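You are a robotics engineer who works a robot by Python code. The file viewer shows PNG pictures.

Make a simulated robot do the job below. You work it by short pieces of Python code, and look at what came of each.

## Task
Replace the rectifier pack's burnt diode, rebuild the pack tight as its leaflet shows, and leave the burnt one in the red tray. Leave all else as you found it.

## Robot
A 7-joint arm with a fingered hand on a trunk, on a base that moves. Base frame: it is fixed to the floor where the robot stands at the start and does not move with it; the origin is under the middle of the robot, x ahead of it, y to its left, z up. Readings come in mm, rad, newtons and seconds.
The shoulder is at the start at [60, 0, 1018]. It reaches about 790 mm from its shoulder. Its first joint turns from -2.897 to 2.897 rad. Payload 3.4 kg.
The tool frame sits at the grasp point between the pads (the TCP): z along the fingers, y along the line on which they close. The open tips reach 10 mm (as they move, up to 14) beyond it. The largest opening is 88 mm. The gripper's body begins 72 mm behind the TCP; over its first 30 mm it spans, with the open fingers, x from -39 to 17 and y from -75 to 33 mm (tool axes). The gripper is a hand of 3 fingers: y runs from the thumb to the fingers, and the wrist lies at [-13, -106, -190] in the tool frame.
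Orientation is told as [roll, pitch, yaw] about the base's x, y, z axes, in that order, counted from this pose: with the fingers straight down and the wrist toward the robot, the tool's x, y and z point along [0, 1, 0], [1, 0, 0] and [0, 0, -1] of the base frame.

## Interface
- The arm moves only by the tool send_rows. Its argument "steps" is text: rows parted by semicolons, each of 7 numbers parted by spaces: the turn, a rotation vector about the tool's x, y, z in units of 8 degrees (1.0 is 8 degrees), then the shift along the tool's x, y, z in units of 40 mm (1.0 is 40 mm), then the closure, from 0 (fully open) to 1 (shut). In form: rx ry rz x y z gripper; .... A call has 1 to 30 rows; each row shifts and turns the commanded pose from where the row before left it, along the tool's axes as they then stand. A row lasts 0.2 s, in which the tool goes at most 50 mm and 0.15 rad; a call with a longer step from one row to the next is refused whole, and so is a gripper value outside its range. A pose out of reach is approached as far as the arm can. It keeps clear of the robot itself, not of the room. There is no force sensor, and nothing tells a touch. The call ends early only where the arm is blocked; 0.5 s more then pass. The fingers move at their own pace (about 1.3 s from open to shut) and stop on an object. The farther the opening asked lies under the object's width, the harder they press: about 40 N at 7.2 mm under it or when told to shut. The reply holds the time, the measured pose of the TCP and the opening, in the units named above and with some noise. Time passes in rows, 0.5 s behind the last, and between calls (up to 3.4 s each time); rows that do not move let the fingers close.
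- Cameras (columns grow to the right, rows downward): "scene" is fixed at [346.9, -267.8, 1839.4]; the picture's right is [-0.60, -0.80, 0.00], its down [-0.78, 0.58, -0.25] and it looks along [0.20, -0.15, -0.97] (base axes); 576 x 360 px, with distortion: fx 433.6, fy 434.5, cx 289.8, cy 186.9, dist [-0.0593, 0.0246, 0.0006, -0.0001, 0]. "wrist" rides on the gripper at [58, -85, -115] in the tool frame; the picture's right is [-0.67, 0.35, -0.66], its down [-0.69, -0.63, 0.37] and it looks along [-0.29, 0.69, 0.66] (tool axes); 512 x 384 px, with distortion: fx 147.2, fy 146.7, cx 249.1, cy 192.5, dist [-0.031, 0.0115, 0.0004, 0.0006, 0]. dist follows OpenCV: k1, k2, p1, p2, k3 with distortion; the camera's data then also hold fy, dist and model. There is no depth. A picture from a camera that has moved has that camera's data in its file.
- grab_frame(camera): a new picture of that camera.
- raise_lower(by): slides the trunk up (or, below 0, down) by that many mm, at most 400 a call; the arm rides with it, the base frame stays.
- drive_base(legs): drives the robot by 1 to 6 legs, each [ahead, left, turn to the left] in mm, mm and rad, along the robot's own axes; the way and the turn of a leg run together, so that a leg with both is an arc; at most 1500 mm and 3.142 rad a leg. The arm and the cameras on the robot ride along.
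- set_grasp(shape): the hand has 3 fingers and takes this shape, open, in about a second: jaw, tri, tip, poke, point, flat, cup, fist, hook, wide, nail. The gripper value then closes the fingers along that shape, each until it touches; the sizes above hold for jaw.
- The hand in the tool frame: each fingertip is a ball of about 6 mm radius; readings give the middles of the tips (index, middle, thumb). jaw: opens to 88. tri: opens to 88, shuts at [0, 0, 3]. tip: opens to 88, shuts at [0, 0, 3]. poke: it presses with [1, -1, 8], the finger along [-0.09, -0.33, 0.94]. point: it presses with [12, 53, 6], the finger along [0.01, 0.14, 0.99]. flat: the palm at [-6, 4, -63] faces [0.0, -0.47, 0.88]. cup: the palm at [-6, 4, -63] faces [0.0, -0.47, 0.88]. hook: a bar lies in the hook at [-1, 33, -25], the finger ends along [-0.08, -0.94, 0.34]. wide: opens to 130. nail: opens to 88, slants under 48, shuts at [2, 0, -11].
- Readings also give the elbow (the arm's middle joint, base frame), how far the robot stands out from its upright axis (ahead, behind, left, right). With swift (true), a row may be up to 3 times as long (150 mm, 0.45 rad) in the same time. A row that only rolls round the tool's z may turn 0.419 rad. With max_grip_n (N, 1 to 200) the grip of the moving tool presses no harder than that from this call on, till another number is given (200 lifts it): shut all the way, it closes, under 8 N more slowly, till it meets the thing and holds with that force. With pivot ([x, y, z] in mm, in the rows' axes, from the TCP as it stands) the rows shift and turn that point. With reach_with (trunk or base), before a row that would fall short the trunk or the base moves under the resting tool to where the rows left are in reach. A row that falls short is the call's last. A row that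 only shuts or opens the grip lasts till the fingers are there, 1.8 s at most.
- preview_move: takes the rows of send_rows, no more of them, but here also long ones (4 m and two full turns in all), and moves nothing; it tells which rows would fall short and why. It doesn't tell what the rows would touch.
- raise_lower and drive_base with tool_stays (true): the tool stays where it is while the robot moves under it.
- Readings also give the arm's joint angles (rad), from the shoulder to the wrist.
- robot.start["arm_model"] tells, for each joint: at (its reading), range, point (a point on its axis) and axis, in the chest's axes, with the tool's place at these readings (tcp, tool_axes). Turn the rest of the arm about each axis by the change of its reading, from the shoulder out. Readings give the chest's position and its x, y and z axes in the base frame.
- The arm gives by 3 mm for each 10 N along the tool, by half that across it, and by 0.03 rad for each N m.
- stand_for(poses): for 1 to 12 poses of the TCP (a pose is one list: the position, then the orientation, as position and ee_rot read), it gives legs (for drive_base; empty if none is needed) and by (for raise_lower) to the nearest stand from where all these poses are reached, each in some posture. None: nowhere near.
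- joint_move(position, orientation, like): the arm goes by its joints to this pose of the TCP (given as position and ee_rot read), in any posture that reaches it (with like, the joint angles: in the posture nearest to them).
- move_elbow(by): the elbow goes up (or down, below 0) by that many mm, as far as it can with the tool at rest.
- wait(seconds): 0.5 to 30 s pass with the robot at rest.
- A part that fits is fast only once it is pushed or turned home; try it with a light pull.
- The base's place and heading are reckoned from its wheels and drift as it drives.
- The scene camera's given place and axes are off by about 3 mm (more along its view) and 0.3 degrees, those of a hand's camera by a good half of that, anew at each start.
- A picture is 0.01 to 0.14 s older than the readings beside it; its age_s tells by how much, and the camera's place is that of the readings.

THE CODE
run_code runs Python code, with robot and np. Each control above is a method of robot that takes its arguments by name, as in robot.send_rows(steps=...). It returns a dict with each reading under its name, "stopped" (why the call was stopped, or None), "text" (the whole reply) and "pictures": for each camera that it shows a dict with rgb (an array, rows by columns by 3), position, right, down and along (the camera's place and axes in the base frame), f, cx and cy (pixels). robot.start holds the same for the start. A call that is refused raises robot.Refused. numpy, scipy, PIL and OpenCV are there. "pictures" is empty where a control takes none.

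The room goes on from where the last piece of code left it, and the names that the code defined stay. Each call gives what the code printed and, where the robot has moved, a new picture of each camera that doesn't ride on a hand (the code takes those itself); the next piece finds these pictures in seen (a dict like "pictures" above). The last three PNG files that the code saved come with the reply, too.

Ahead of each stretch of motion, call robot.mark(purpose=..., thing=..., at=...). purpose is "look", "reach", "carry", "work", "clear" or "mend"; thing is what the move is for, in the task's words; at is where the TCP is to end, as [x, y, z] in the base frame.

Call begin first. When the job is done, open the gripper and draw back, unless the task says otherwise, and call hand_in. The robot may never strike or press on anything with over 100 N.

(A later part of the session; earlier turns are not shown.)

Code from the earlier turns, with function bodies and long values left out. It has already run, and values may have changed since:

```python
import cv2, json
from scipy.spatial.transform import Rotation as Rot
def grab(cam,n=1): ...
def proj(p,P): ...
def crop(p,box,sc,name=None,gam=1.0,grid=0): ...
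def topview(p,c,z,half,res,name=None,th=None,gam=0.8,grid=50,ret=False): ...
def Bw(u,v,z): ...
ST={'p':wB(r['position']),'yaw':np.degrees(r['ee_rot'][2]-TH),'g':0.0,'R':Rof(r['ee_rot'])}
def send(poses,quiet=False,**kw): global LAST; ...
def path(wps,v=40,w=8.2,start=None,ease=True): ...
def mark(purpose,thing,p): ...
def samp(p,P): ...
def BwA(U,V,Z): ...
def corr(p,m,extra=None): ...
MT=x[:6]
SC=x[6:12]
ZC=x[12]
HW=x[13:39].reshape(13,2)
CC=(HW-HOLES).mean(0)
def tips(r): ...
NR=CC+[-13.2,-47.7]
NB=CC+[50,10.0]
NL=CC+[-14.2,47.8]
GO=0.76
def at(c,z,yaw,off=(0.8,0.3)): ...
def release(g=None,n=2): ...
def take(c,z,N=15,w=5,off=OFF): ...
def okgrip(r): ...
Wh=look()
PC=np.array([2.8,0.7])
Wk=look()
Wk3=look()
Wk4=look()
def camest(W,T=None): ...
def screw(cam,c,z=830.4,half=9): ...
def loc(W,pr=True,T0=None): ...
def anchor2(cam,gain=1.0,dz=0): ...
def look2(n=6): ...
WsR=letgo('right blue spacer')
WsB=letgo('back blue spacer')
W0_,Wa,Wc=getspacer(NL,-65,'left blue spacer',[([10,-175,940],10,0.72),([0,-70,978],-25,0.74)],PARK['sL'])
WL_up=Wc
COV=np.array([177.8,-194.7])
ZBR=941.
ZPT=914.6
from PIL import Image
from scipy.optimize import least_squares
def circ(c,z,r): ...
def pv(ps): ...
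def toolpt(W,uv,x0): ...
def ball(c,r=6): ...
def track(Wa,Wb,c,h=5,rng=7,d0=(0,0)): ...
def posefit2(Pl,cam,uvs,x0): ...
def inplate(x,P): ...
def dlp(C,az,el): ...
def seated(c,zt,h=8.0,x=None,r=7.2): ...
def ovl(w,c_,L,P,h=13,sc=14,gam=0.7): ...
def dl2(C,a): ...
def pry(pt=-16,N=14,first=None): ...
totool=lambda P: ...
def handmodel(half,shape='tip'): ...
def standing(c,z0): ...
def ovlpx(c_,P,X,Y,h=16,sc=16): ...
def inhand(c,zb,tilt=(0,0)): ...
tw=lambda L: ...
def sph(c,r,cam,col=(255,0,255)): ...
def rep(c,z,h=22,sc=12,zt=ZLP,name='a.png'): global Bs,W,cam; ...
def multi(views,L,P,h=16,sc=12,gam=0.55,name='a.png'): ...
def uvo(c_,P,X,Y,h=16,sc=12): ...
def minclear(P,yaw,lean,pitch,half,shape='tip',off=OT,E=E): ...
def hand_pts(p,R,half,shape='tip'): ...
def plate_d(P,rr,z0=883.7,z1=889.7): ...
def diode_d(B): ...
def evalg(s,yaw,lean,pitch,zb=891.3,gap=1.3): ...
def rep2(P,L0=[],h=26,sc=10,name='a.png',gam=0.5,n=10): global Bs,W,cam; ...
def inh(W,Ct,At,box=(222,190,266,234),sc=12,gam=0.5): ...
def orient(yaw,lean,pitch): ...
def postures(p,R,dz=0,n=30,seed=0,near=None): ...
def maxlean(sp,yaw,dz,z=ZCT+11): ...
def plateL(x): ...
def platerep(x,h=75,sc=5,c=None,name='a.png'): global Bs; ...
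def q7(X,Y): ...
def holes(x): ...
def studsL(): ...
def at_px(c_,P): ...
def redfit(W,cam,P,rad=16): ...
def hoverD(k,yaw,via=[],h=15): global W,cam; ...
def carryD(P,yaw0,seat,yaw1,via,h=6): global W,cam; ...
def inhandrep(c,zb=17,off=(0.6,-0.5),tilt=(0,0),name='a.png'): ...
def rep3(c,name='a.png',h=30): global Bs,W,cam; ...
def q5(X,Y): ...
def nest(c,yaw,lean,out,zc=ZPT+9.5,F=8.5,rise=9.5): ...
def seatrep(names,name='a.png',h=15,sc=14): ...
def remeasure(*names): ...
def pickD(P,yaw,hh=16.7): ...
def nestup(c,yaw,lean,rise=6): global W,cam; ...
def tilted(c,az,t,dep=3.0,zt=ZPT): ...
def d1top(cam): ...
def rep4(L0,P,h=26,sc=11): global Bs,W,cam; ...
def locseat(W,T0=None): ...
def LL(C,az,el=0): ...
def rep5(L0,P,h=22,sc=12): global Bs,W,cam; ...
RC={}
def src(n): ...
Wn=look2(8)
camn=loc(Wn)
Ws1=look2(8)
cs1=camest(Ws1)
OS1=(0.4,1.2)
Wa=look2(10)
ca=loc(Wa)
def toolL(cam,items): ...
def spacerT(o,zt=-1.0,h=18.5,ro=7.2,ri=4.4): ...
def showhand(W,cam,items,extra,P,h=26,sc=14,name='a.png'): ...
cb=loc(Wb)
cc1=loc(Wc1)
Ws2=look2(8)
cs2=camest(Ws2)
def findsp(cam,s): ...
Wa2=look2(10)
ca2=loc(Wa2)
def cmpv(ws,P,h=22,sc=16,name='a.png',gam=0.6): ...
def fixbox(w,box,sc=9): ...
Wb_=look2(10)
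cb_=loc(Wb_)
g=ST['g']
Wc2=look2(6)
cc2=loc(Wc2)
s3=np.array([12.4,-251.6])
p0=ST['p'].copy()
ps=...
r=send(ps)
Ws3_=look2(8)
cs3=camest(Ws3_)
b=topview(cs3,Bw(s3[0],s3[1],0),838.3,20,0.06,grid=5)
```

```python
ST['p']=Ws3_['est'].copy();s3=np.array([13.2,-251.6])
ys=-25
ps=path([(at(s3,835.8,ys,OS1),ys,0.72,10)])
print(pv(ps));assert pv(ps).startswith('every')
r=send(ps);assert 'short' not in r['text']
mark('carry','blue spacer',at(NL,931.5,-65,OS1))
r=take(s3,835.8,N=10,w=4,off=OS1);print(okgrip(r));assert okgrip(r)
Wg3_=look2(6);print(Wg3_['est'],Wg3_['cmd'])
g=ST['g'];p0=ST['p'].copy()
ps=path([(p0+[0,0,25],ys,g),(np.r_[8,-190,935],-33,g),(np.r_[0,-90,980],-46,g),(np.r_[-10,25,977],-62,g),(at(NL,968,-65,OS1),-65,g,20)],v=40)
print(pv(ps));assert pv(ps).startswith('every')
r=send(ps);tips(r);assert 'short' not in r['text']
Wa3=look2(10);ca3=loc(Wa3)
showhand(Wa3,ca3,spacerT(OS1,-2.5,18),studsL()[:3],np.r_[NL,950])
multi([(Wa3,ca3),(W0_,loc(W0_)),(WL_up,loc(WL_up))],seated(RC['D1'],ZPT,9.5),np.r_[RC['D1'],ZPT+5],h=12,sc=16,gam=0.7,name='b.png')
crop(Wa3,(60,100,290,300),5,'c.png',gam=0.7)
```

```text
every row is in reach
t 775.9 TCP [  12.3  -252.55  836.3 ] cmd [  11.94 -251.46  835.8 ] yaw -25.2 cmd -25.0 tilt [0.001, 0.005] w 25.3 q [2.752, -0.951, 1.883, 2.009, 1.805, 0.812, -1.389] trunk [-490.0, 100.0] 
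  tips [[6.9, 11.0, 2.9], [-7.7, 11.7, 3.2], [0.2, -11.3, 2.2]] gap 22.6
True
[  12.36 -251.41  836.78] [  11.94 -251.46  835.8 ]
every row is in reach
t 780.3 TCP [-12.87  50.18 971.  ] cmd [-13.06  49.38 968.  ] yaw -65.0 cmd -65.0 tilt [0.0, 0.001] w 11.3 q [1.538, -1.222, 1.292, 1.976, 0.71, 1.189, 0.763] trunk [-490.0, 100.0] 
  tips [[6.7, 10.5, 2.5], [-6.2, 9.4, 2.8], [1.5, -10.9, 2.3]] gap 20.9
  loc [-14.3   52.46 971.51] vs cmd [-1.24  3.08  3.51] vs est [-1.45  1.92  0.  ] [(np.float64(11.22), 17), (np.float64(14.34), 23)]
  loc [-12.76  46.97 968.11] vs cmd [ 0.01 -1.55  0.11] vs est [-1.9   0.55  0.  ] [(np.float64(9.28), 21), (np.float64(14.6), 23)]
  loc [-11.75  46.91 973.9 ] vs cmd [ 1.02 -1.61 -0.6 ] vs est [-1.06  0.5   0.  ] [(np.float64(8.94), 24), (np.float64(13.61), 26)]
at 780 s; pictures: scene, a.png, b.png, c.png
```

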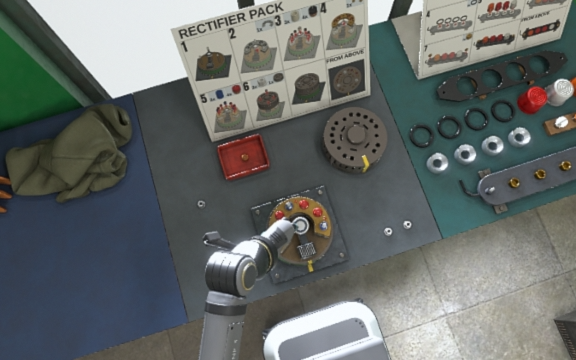

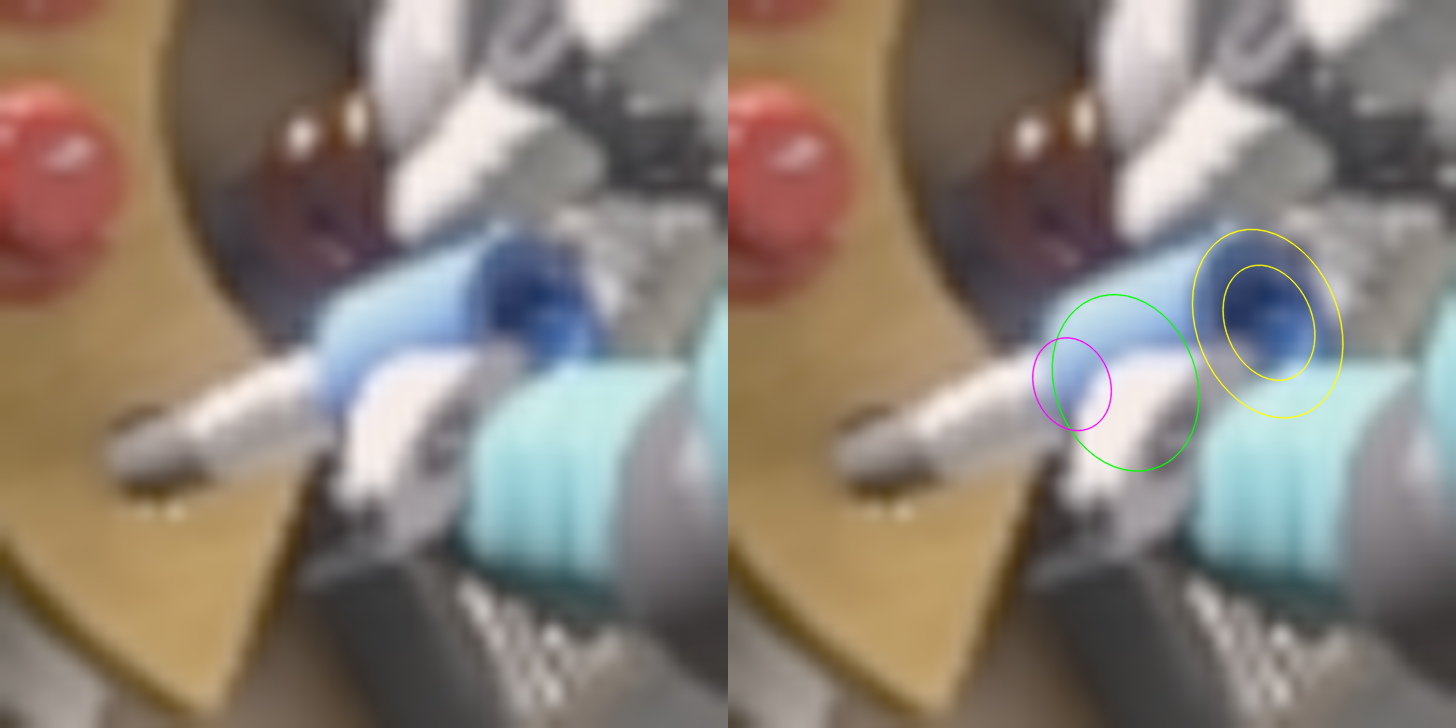

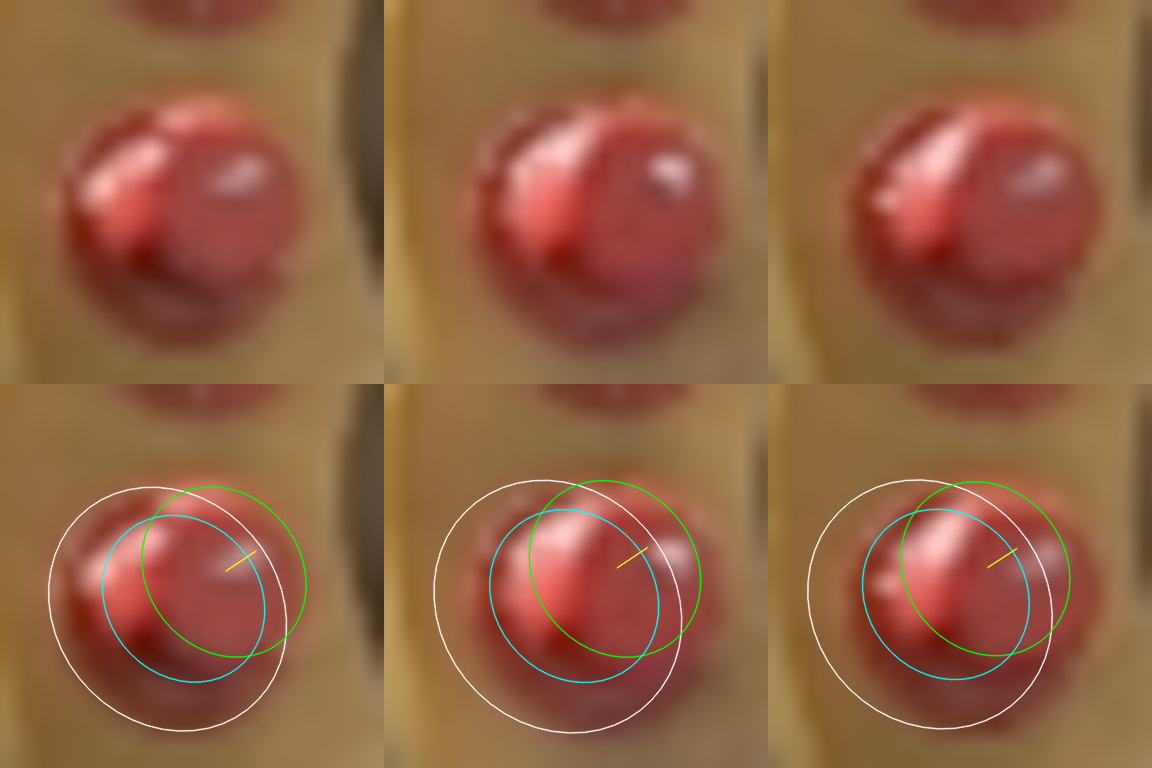

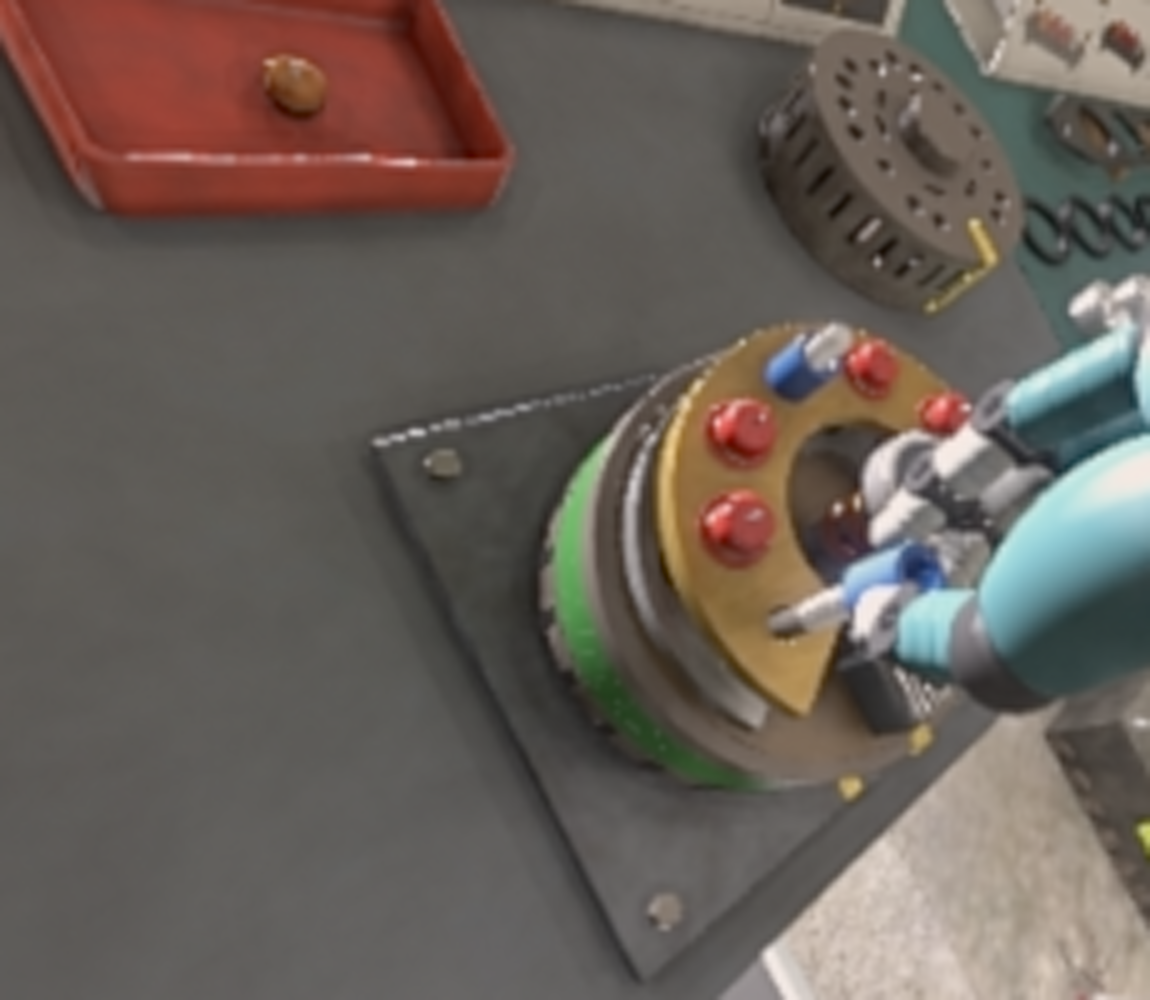

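```python
def studL(c,col=(255,0,255)): return [(circ(c,z,r_),col) for z,r_ in((914.6,3.6),(924,4),(945.5,4))]
# base screws from well-localised pictures
SCR={}
for nm,g0 in (('bl',(93,90)),('fl',(-87,90)),('br',(93,-90)),('fr',(-87,-90))):
    o=[]
    for cm in (camn,ca,cb,ca2,cb_,cc1,cc2):
        try: s_=screw(cm,np.array(g0,float),half=12)
        except Exception: s_=None
        if s_: o.append(s_[0])
    print(nm,np.round(o,1).tolist())
    if o: SCR[nm]=np.median(o,0)
ce_=camest(Wa3);print(Wa3['est'])
for nm in SCR:
    try: print(nm,screw(ce_,SCR[nm],half=12),SCR[nm])
    except Exception as e: print(e)
ca3=camest(Wa3,np.array([-13.4,51.3,971.5]));ca3['true']=np.array([-13.4,51.3,971.5])
showhand(Wa3,ca3,spacerT(OS1,-1.8,18),studL(NL)+studL(NB)+seated(RC['D1'],ZPT,9.5)[:2]+seated(RC['D2'],ZPT,9.5)[:2]+[(circ(PC,ZBR,18),(0,255,255)),(circ(PC,ZBR,14.5),(0,255,255))],np.r_[5,30,935],h=38,sc=11)
```

```text
bl [[85.3, 82.7]]
fl []
br [[85.4, -81.0]]
fr [[-79.4, -83.8]]
[-12.85  50.54 971.51]
bl None [85.27 82.68]
br (array([ 90.06, -89.77]), 65.53125) [ 85.38 -80.95]
fr None [-79.4  -83.84]
at 780 s; pictures: a.png
```

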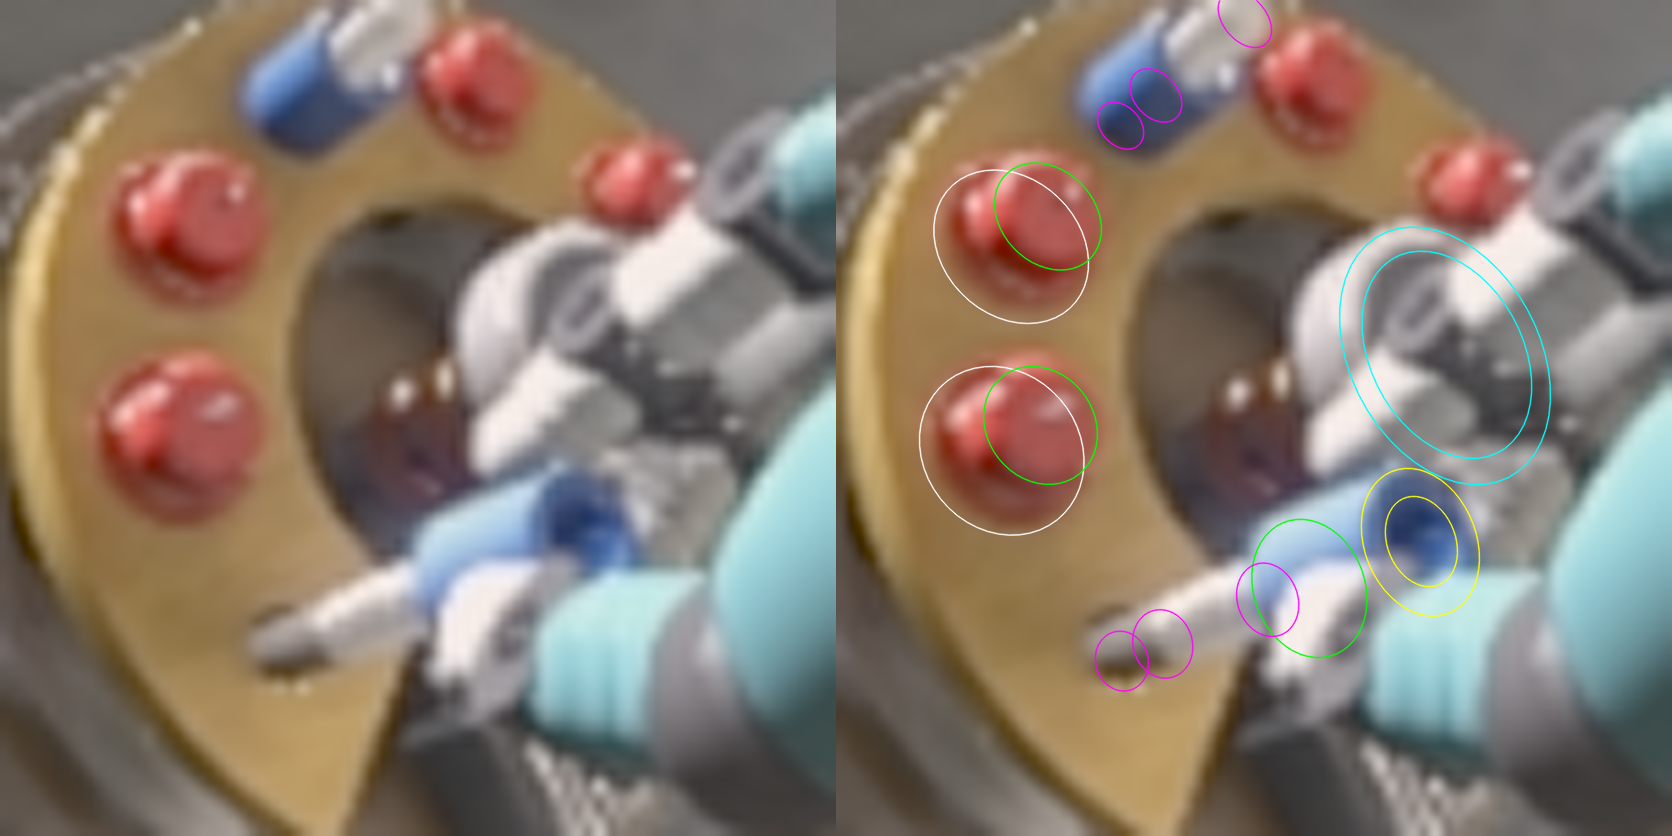

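```python
def redcen(W,uv0,h=13):
    x0,y0=np.round(uv0).astype(int)-h;a=np.array(W['rgb'][y0:y0+2*h+1,x0:x0+2*h+1],np.float32)
    a=cv2.resize(a,None,fx=8,fy=8,interpolation=cv2.INTER_CUBIC)
    s=(a[...,0]-2*a[...,1]+a[...,2])/(a.mean(-1)+15)
    c0=(np.array(uv0)-[x0,y0]+.5)*8-.5
    yy,xx=np.mgrid[:a.shape[0],:a.shape[1]];d=np.hypot(xx-c0[0],yy-c0[1])
    hi=np.percentile(s[d<30],60);lo=np.percentile(s[d>70],40);m=(s>(hi+lo)/2-0.1*(hi-lo)).astype(np.uint8)
    nl,lab,st,cen=cv2.connectedComponentsWithStats(m);k=1+np.argmin([np.linalg.norm(cen[i]-c0)+1000*(st[i,4]<1500) for i in range(1,nl)])
    cn=cv2.convexHull(np.argwhere(lab==k)[:,::-1].astype(np.int32));M=cv2.moments(cn)
    return (np.array([M['m10'],M['m01']])/M['m00']+.5)/8-.5+[x0,y0],M['m00']/64
def modcen(cam,c):
    P=np.vstack([circ(c,ZPT,10.5),circ(c,ZPT+9.5,7.3)]);uv=proj(cam,BwA(P[:,0],P[:,1],P[:,2]))
    M=cv2.moments(cv2.convexHull(uv.astype(np.float32)));return np.array([M['m10'],M['m01']])/M['m00'],M['m00']
SEAT={}
for k in RC:
    o=[]
    for w,cm in((Wn,camn),(Wa2,ca2),(Wb_,cb_),(Wa,ca)):
        try:
            m0,a0=modcen(cm,RC[k]);uv,ar=redcen(w,m0)
            if abs(ar/a0-1)<0.15: o.append(least_squares(lambda c:modcen(cm,c)[0]-uv,RC[k],diff_step=1e-2).x)
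        except Exception as e: pass
    print(k,np.round(o,2).tolist());SEAT[k]=np.mean(o,0)
def locred(W,T0,keys,zs=0.7):
    c0=camest(W,T0);U={}
    for k in keys:
        m0,a0=modcen(c0,SEAT[k]);uv,ar=redcen(W,m0);print('   ',k,uv-m0,round(ar/a0,2));U[k]=uv
    f=least_squares(lambda e:np.r_[np.concatenate([(modcen(camest(W,T0+e),SEAT[k])[0]-U[k])/0.25 for k in U]),e[2]/zs],np.ones(3)*0.1,diff_step=0.2)
    T=T0+f.x;cam=camest(W,T);cam['true']=T;print('  locred',T,f.fun.round(1));return cam
ca3=locred(Wa3,np.array([-14.3,52.4,971.5]),['D1','D2','D3'])
showhand(Wa3,ca3,spacerT(OS1,-1.8,18),studL(NL)+studL(NB)+[(circ(PC,ZBR,18),(0,255,255)),(circ(PC,ZBR,14.5),(0,255,255))],np.r_[NL,945],h=30,sc=13)
```

```text
D1 [[17.18, 50.16], [17.36, 49.39], [17.51, 49.32], [16.73, 50.4]]
D2 [[40.84, 35.65], [40.85, 35.02], [40.58, 34.99]]
D3 [[48.74, -22.35], [48.54, -22.61], [48.59, -22.72]]
D4 [[23.16, -45.56], [23.08, -45.76], [22.88, -45.66]]
    D1 [0.33 0.09] 0.98
    D2 [ 0.23 -0.08] 0.94
    D3 [ 0.24 -0.07] 0.91
  locred [-14.16  52.7  971.34] [-0.2 -0.4  0.2  0.3 -0.1  0.3 -0.2]
at 780 s; pictures: a.png
```

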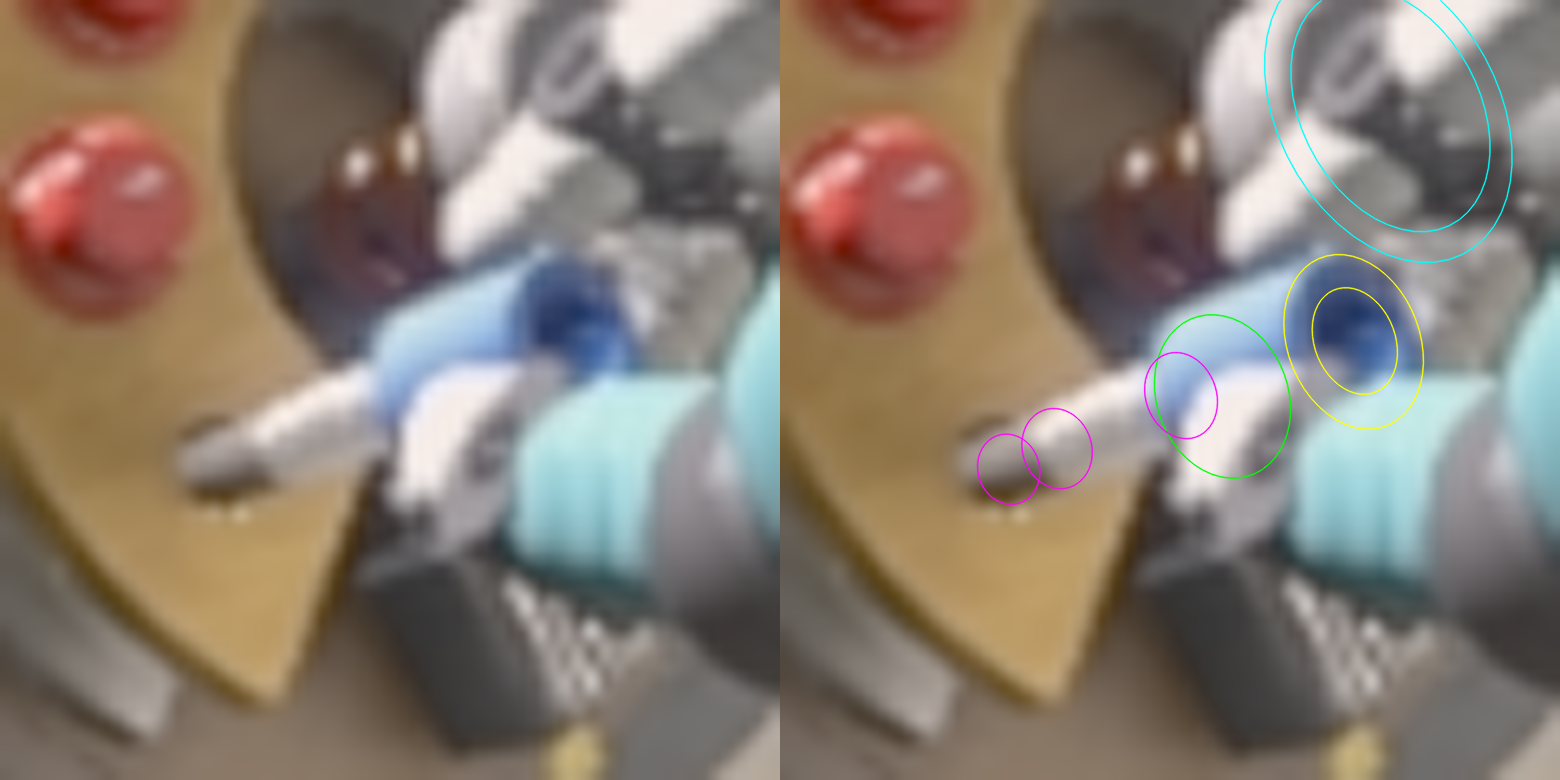

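```python
anchor2(ca3,1.0,-0.3)
g=ST['g']
r=send([(at(NL,z,-65,OS1),-65,g) for z in (967.5,965)]);tips(r)
Wb3_=look2(10);cb3=locred(Wb3_,ST['p']+[0,0,0.5],['D1','D2','D3']);print(Wb3_['est'],ST['p'])
showhand(Wb3_,cb3,spacerT(OS1,-1.8,18),studL(NL),np.r_[NL,945],h=26,sc=14)
```

```text
t 781.0 TCP [-11.1  45.4 963.2] cmd [-13.06  49.38 965.  ] yaw -65.2 cmd -65.0 tilt [0.001, 0.002] w 10.1 q [1.532, -1.176, 1.326, 1.986, 0.67, 1.141, 0.796] trunk [-490.0, 100.0] 
  tips [[6.7, 10.5, 2.5], [-6.2, 9.4, 2.8], [-0.2, -10.0, 1.4]] gap 19.9
    D1 [-0.12  0.54] 1.0
    D2 [-0.2   0.15] 0.96
    D3 [0.02 0.19] 0.89
  locred [-12.66  48.79 965.27] [-0.1 -0.6  0.2  0.6 -0.3  0.1 -0.3]
[-11.87  46.11 964.25] [-13.06  49.38 965.  ]
at 781 s; pictures: scene, a.png
```

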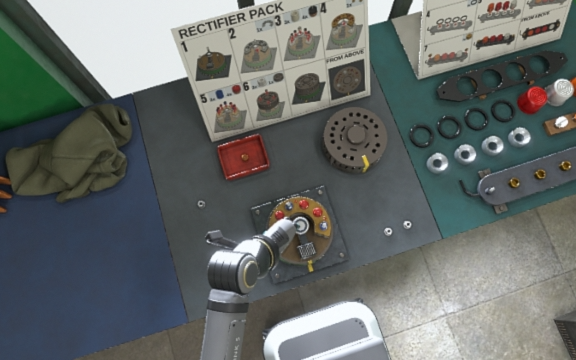

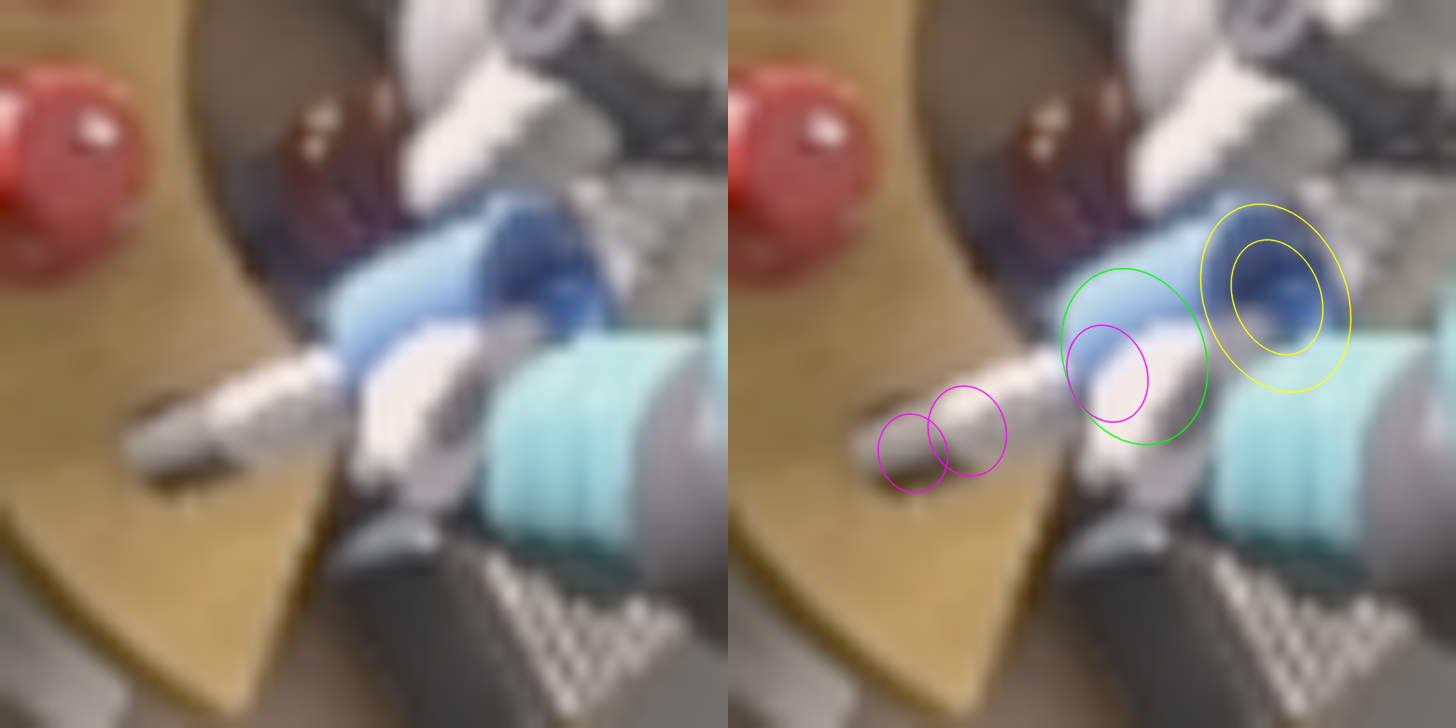

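```python
anchor2(cb3,0.5)
g=ST['g']
r=send([(at(NL,z,-65,OS1),-65,g) for z in (963,961,959,956.5,953)]);tips(r)
Wb4_=look2(10);cb4=locred(Wb4_,ST['p']+[0,0,0.5],['D1','D2','D3']);print(Wb4_['est'],ST['p'])
showhand(Wb4_,cb4,spacerT(OS1,-1.8,18),studL(NL),np.r_[NL,940],h=26,sc=14)
```

```text
t 782.4 TCP [-12.05  47.5  952.7 ] cmd [-13.06  49.38 953.  ] yaw -65.1 cmd -65.0 tilt [0.001, 0.002] w 9.9 q [1.529, -1.187, 1.356, 2.005, 0.686, 1.117, 0.806] trunk [-490.0, 100.0] 
  tips [[6.7, 10.5, 2.5], [-6.7, 9.0, 2.7], [-0.2, -10.0, 1.4]] gap 19.8
    D1 [ 0.92 -0.2 ] 1.0
    D2 [ 0.67 -0.57] 0.95
    D3 [ 0.79 -0.7 ] 0.92
  locred [-13.16  50.29 952.78] [-0.3 -1.3  0.5  0.4 -0.7  1.3 -1. ]
[-12.    47.31 952.09] [-13.06  49.38 953.  ]
at 782 s; pictures: scene, a.png
```

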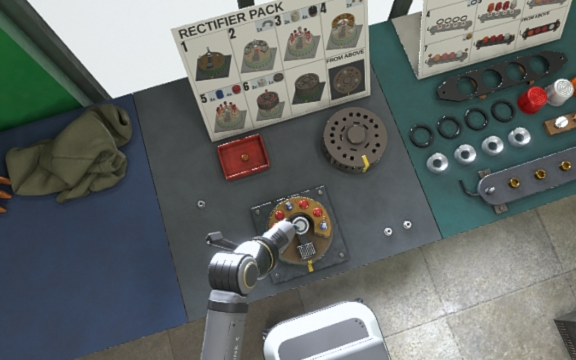

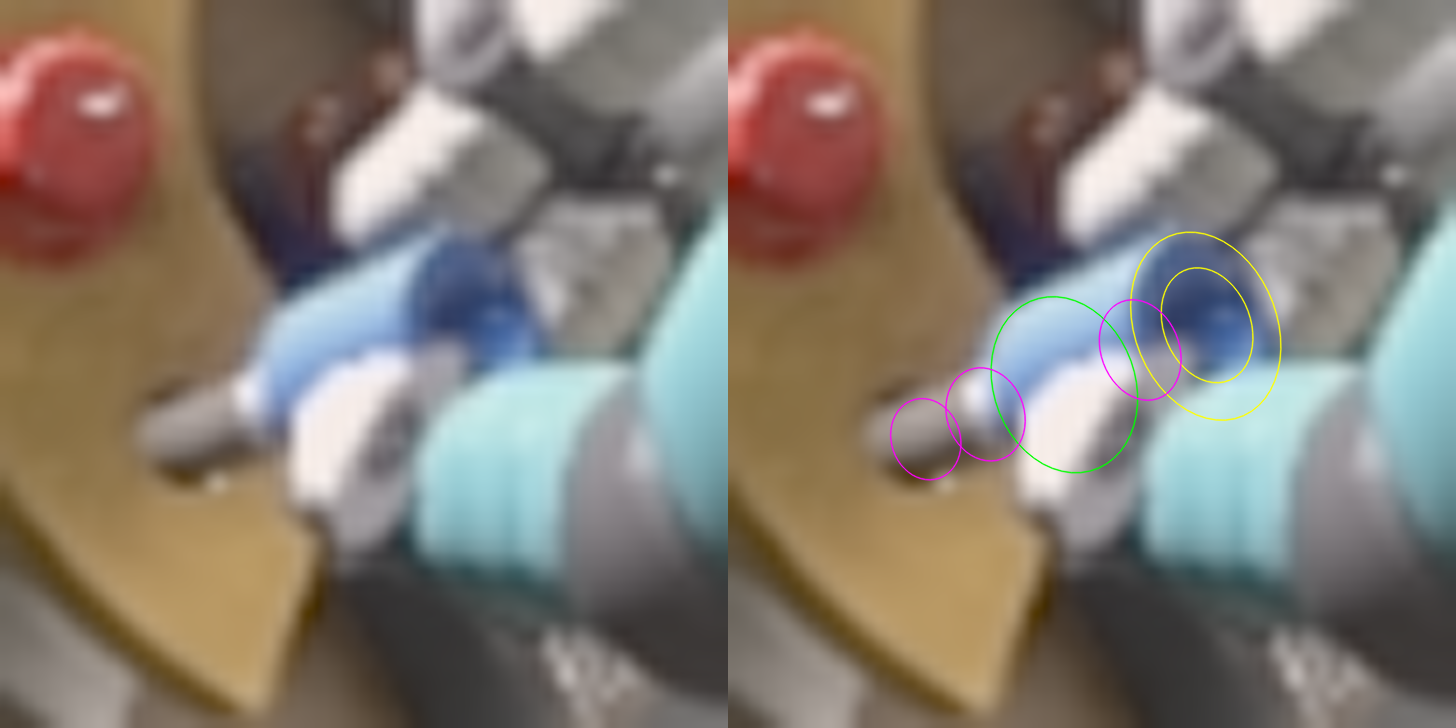

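```python
g=ST['g'];anchor2(cb4,0.5)
r=send([(at(NL,z,-65,OS1),-65,g) for z in (948,941,935,932.3,931.0)]);tips(r)
Wc3=look2(8)
mark('clear','blue spacer',at(NL,975,-60,OS1))
release(GO)
p0=ST['p'].copy()
r=send([(p0+[0,0,6],-65,GO),(p0+[0,0,20],-65,GO),(p0+[2,-2,38],-63,GO),(p0+[8,-10,52],-60,0.7)])
Wd3=look2(8);Sx=grab('scene',8)
crop(Wd3,(100,110,290,290),6,'a.png',gam=0.7)
crop(Wc3,(130,130,280,280),7,'b.png',gam=0.7)
topview(corr(Sx,SC),Bw(COV[0],COV[1],0),874.3,100,0.22,name='c.png',grid=25);
```

```text
t 783.7 TCP [-11.22  46.94 930.8 ] cmd [-13.06  49.38 931.  ] yaw -65.1 cmd -65.0 tilt [0.001, 0.0] w 10.0 q [1.529, -1.203, 1.407, 2.035, 0.716, 1.07, 0.82] trunk [-490.0, 100.0] 
  tips [[6.6, 8.7, 2.9], [-6.7, 9.0, 2.7], [-1.1, -10.9, 1.4]] gap 19.8
t 786.8 TCP [ -3.54  36.69 981.7 ] cmd [ -5.06  39.38 983.  ] yaw -59.9 cmd -60.0 tilt [-0.003, -0.002] w 28.7 q [1.538, -1.101, 1.302, 1.979, 0.639, 1.087, 0.695] trunk [-490.0, 100.0]
at 787 s; pictures: scene, a.png, b.png, c.png
```

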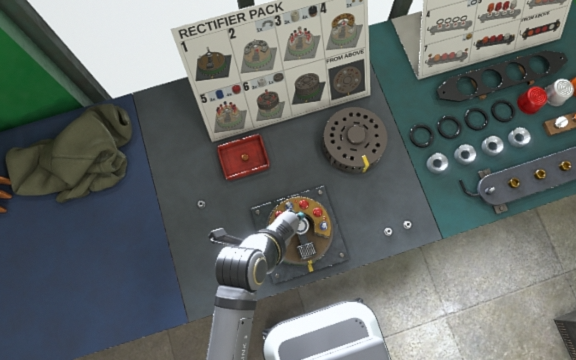

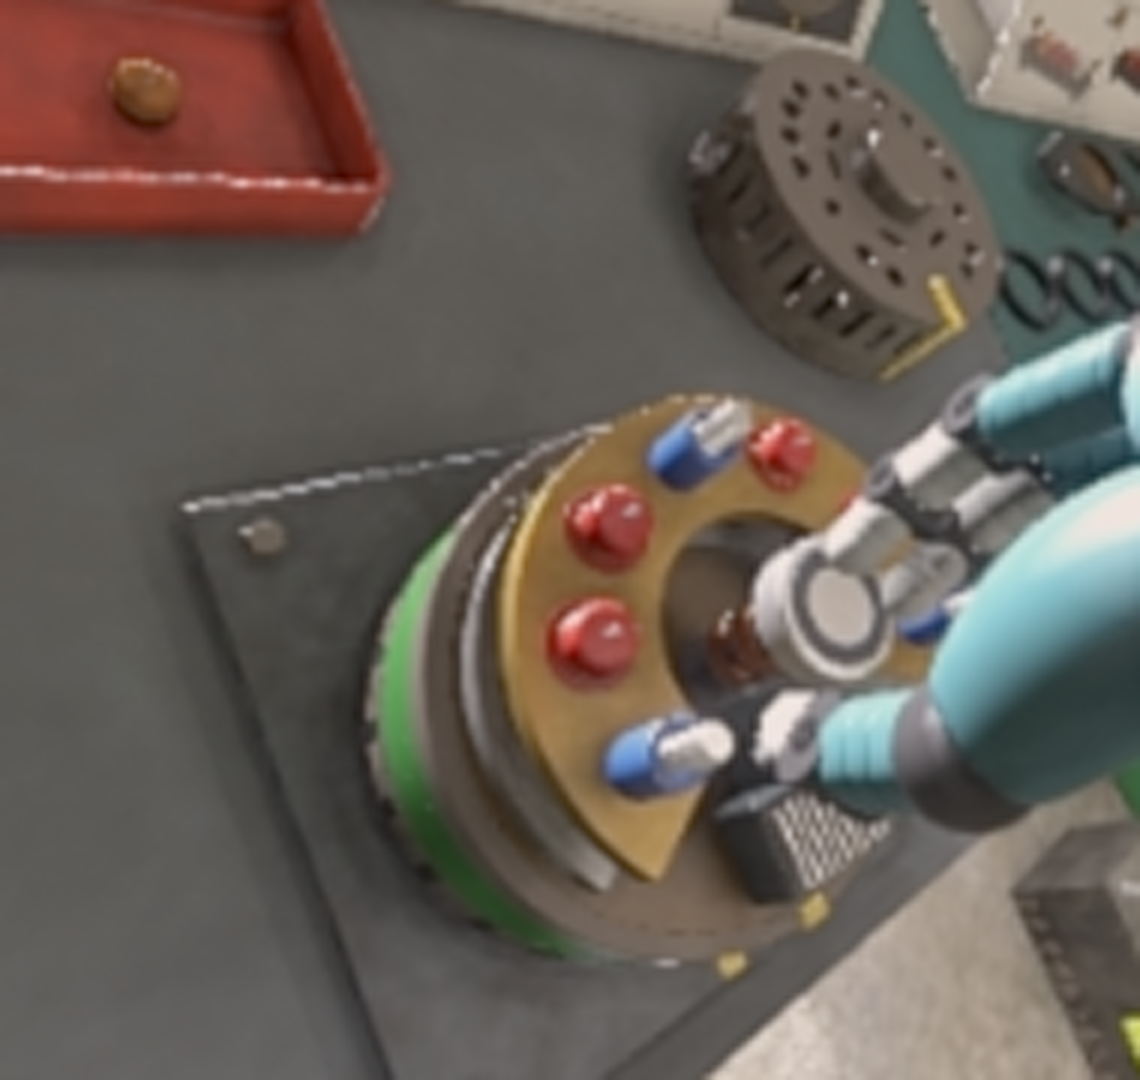

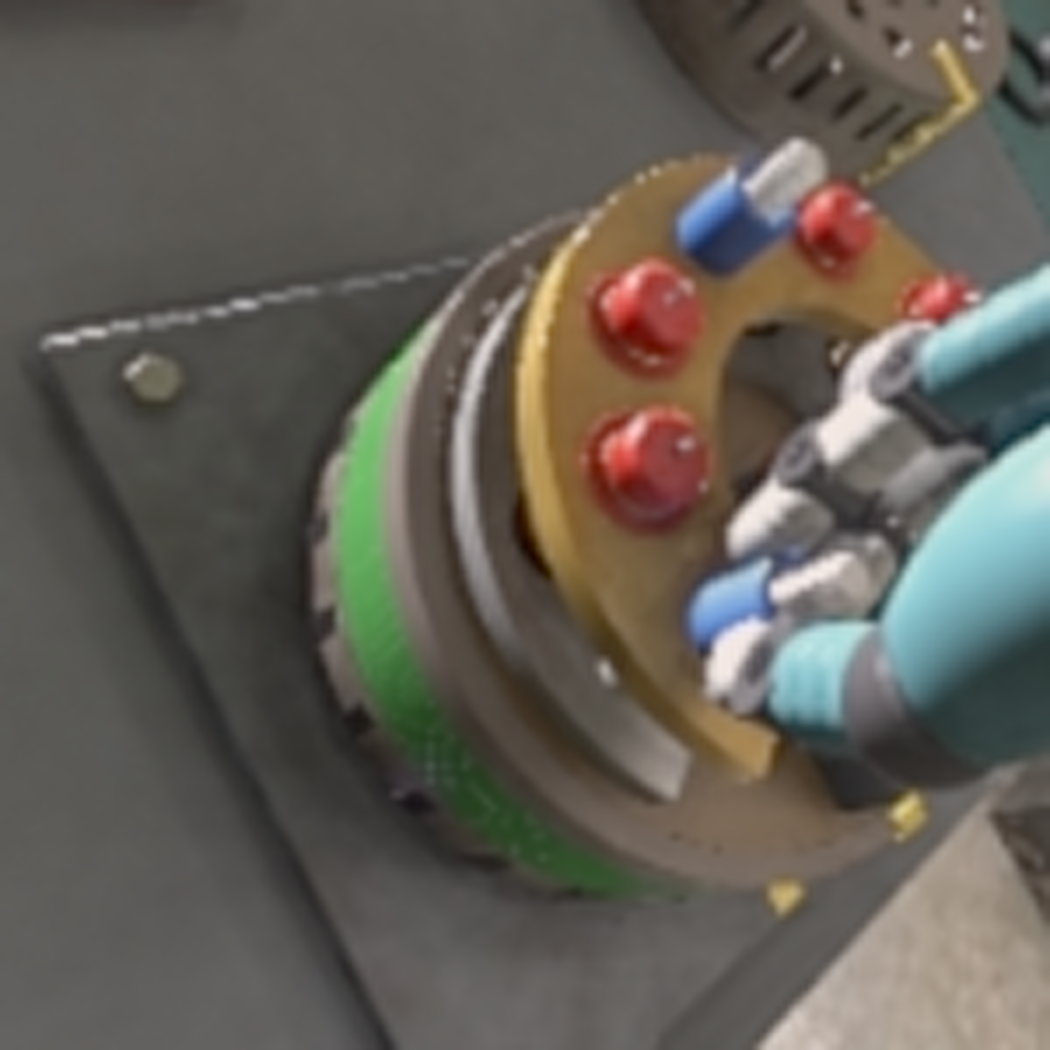

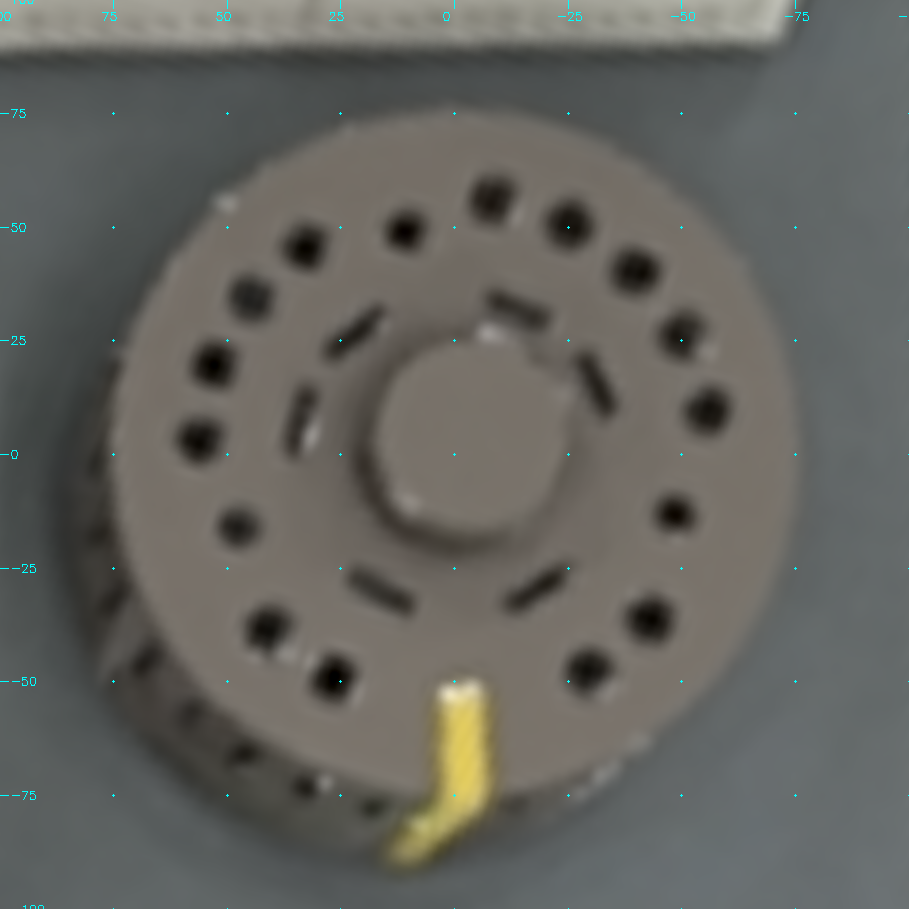

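```python
HC=HW-CC  # vent holes in the cover's frame
HS=np.array([NR,NB,NL])-PC
def covpts(x,H):
    """x: centre u,v,z(top), rotvec (mrad)"""
    return np.c_[H,np.zeros(len(H))]@Rot.from_rotvec(np.array(x[3:])/1000).as_matrix().T+np.array(x[:3])
def holefit(cam,x,h,r0=4.9,win=2.2):
    R_=Rot.from_rotvec(np.array(x[3:])/1000).as_matrix();c=np.array(h,float);r=r0;n=40
    for it in range(3):
        an=np.radians(np.linspace(0,360,n,endpoint=False));rr=np.arange(r-win-1,r+win+1.01,0.1)
        U=c[0]+np.cos(an)[:,None]*rr;V=c[1]+np.sin(an)[:,None]*rr
        P=np.stack([U,V,0*U],-1)@R_.T+np.array(x[:3])
        col,uv=samp(cam,BwA(P[...,0],P[...,1],P[...,2]));Lm=col.mean(-1)
        if uv[...,0].min()<1 or uv[...,1].min()<1 or uv[...,0].max()>cam['rgb'].shape[1]-2 or uv[...,1].max()>cam['rgb'].shape[0]-2: return None
        G=Lm[:,20:]-Lm[:,:-20];j=G.argmax(1);gm=G.max(1);ok=(gm>10)&(j>0)&(j<G.shape[1]-1)
        oc=col[np.arange(n),np.minimum(j+22,col.shape[1]-1)];ok&=(oc[:,0]>oc[:,2])&(oc[:,0]>oc[:,1])
        if ok.sum()<n*0.6: return None
        k=np.where(ok)[0];pts=np.stack([U[k,j[k]+10],V[k,j[k]+10]],1)
        f=least_squares(lambda y:np.r_[np.linalg.norm(pts-y[:2],axis=1)-y[2],(y[2]-r0)*0.5],[*c,r],loss='cauchy',f_scale=0.25);c=f.x[:2];r=f.x[2];win=max(1.3,win*0.75)
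    if abs(r-r0)>1.0 or np.median(np.abs(f.fun))>0.35: return None
    p=covpts(x,c[None])[0];return c,r,int(ok.sum()),proj(cam,Bw(*p))
def covfit(cam,x0,sig=(6,6,3,30,30,60),pr=True,H=None,its=3):
    H=HC if H is None else H;x0=np.array(x0,float);x=x0.copy()
    for it in range(its):
        hs={i:holefit(cam,x,h) for i,h in enumerate(H)};hs={i:v for i,v in hs.items() if v}
        if len(hs)<3: print('few holes',len(hs));return None
        k=list(hs);uv=np.array([hs[i][3] for i in k])
        def res(e):
            P=covpts(x0+e,H[k]);return np.r_[((proj(cam,BwA(P[:,0],P[:,1],P[:,2]))-uv)/0.2).ravel(),e/np.array(sig)]
        f=least_squares(res,x-x0,loss='soft_l1',f_scale=2);x=x0+f.x
    if pr: print('  cover',x.round(2),'n',len(k),k,'rms %.2f'%(np.std(f.fun[:-6])*.2),'r %.2f'%np.mean([hs[i][1] for i in k]))
    return x
def covL(x):
    R_=Rot.from_rotvec(np.array(x[3:])/1000).as_matrix();L=[]
    for h in HC: L.append((circ(h,0,4.9)@R_.T+x[:3],(0,255,0)))
    for h in HS: L.append((circ(h,0,4.6)@R_.T+x[:3],(255,255,0)))
    for z,r_ in((0,75),(-54.3,75),(14.4,22)): L.append((circ((0,0),z,r_)@R_.T+x[:3],(0,255,255)))
    return L
cs_=corr(Sx,SC)
xs=covfit(cs_,[177.3,-195,874.3,0,0,20],sig=(6,6,0.3,1,1,60))
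print([holefit(cs_,xs,h,r0=4.3) for h in HS],HS)
for w in (Wh,Wk,Wk3,Wk4):
    cm=camest(w,w['cmd']);dz=0 if w is Wh or w is Wk else w['cmd'][2]-948.54
    x=covfit(cm,[*CC,ZC+dz,0,0,0])
    if x is not None: print([ (np.round(o[0],2),round(o[1],2)) if o else None for o in [holefit(cm,x,h,r0=4.5) for h in HS]])
Image.fromarray(np.hstack([crop(Wk3,(90,90,330,330),3,gam=0.7),crop(Wk4,(90,90,330,330),3,gam=0.7)])).save('a.png')
```

```text
cover [ 177.19 -195.    874.36   -0.17   -0.03   18.94] n 13 [0, 1, 2, 3, 4, 5, 6, 7, 8, 9, 10, 11, 12] rms 0.12 r 4.88
[(array([-13.45, -47.91]), np.float64(3.7127290656132614), 40, array([376.07, 135.14])), (array([49.7 , 10.19]), np.float64(3.940459464394717), 40, array([344.04, 118.88])), (array([-14.8 ,  48.16]), np.float64(4.201571651554015), 40, array([338.47, 147.62]))] [[-13.99 -47.74]
 [ 49.21   9.96]
 [-14.99  47.76]]
  cover [  3.51   0.61 935.33  -3.27  -8.46   5.02] n 11 [0, 1, 2, 3, 4, 5, 6, 7, 8, 11, 12] rms 0.28 r 5.24
[None, None, None]
  cover [  1.34   1.48 937.63   4.44  -0.13   4.19] n 7 [0, 1, 2, 3, 4, 11, 12] rms 0.11 r 5.39
[None, None, None]
few holes 1
few holes 0
at 787 s; pictures: a.png
```

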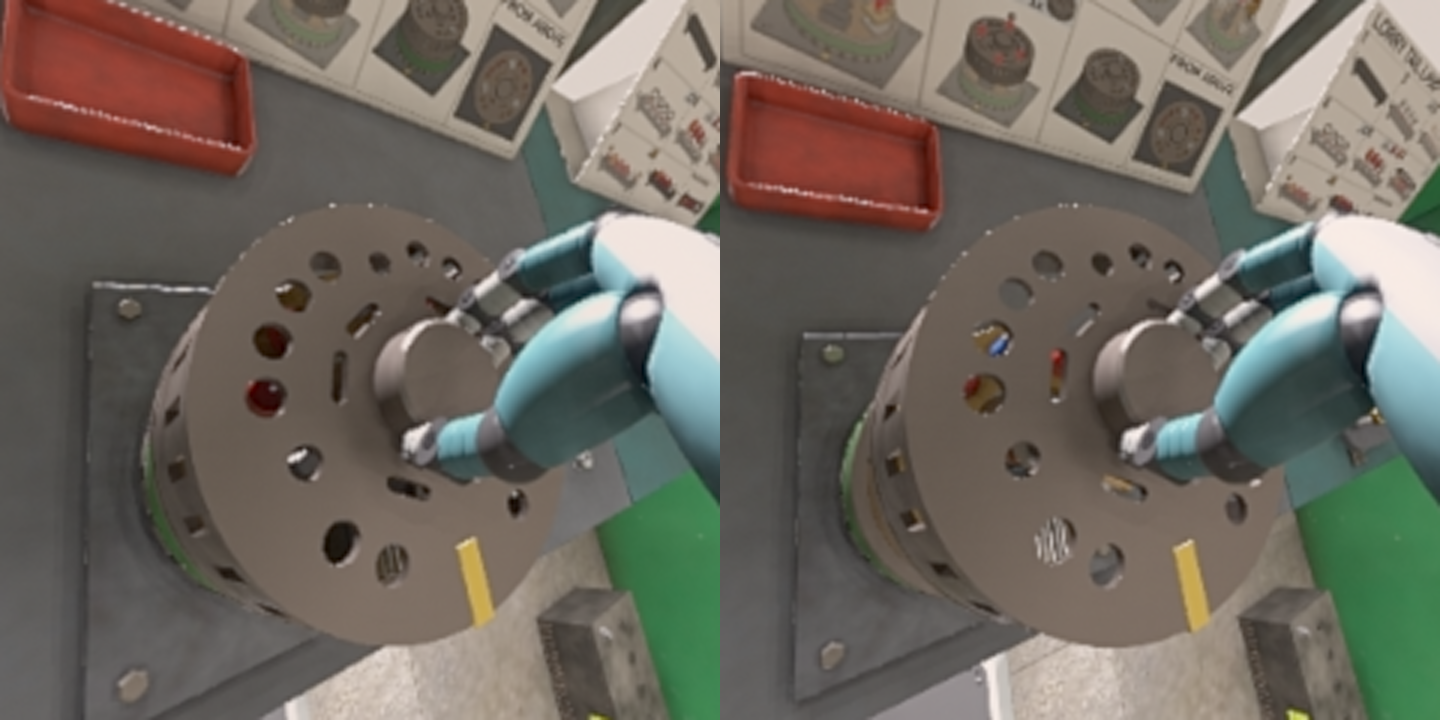

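```python
def covsearch(cam,x0,**kw):
    best=None
    for dz in(0,-2,-4,-6,2):
        for du,dv in((0,0),(2,0),(-2,0),(0,2),(0,-2)):
            x=np.array(x0,float)+[du,dv,dz,0,0,0];n=sum(holefit(cam,x,h) is not None for h in HC)
            if best is None or n>best[0]: best=(n,x)
    return covfit(cam,best[1],**kw)
for w in (Wk3,Wk4):
    cm=camest(w,w['cmd']);dz=w['cmd'][2]-948.54
    x=covsearch(cm,[*CC,ZC+dz,0,0,0])
    if x is not None: print(x[:3]-w['cmd'])
for n in ('Wk6','Wk7','Wk8','Wk9'):
    w=eval(n);cm=camest(w,w['cmd']);x=covsearch(cm,[*w['cmd'][:2],874.3,0,0,0]);print(n,None if x is None else x[:3]-w['cmd'])
KC=np.array([177.4,-195.0]);yk=-43.9
anchor2(loc(Wd3),1.0)
ps=path([(np.r_[60,-60,985],-54,0.55),(np.r_[150,-165,950],-46,0.36),(np.r_[KC,925],yk,0.36),(np.r_[KC,905],yk,0.36,20)],v=40)
print(len(ps),pv(ps))
```

```text
cover [  2.41   4.75 955.22   1.16  -7.02  38.06] n 9 [0, 1, 2, 3, 4, 5, 10, 11, 12] rms 0.16 r 5.36
[ -0.39   4.05 -11.33]
  cover [   2.17    4.88 1028.56   10.18    1.1     9.71] n 9 [0, 1, 2, 3, 4, 5, 10, 11, 12] rms 0.28 r 5.37
[ -0.63   4.18 -11.44]
  cover [ 169.34 -190.21  873.31    1.73    0.37    9.04] n 9 [0, 1, 2, 3, 4, 5, 10, 11, 12] rms 0.07 r 5.41
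Wk6 [ -0.66   4.79 -10.99]
  cover [ 174.89 -193.36  873.62    3.46   -1.14   21.78] n 9 [0, 1, 2, 3, 4, 5, 10, 11, 12] rms 0.08 r 5.39
Wk7 [  4.89   1.64 -10.68]
  cover [ 174.36 -193.09  873.73    3.35   -1.34   22.87] n 9 [0, 1, 2, 3, 4, 5, 10, 11, 12] rms 0.13 r 5.37
Wk8 [  4.36   1.91 -10.57]
  cover [ 174.49 -192.65  876.12    3.12   -1.49   22.6 ] n 8 [0, 1, 2, 3, 4, 5, 11, 12] rms 0.06 r 5.41
Wk9 [  4.49   2.35 -10.68]
  loc [ -4.63  37.12 981.54] vs cmd [ 0.43 -2.26 -1.46] vs est [-0.9   0.58  0.  ] [(np.float64(9.58), 46), (np.float64(14.27), 41)]
10 every row is in reach
at 787 s; pictures: scene
```

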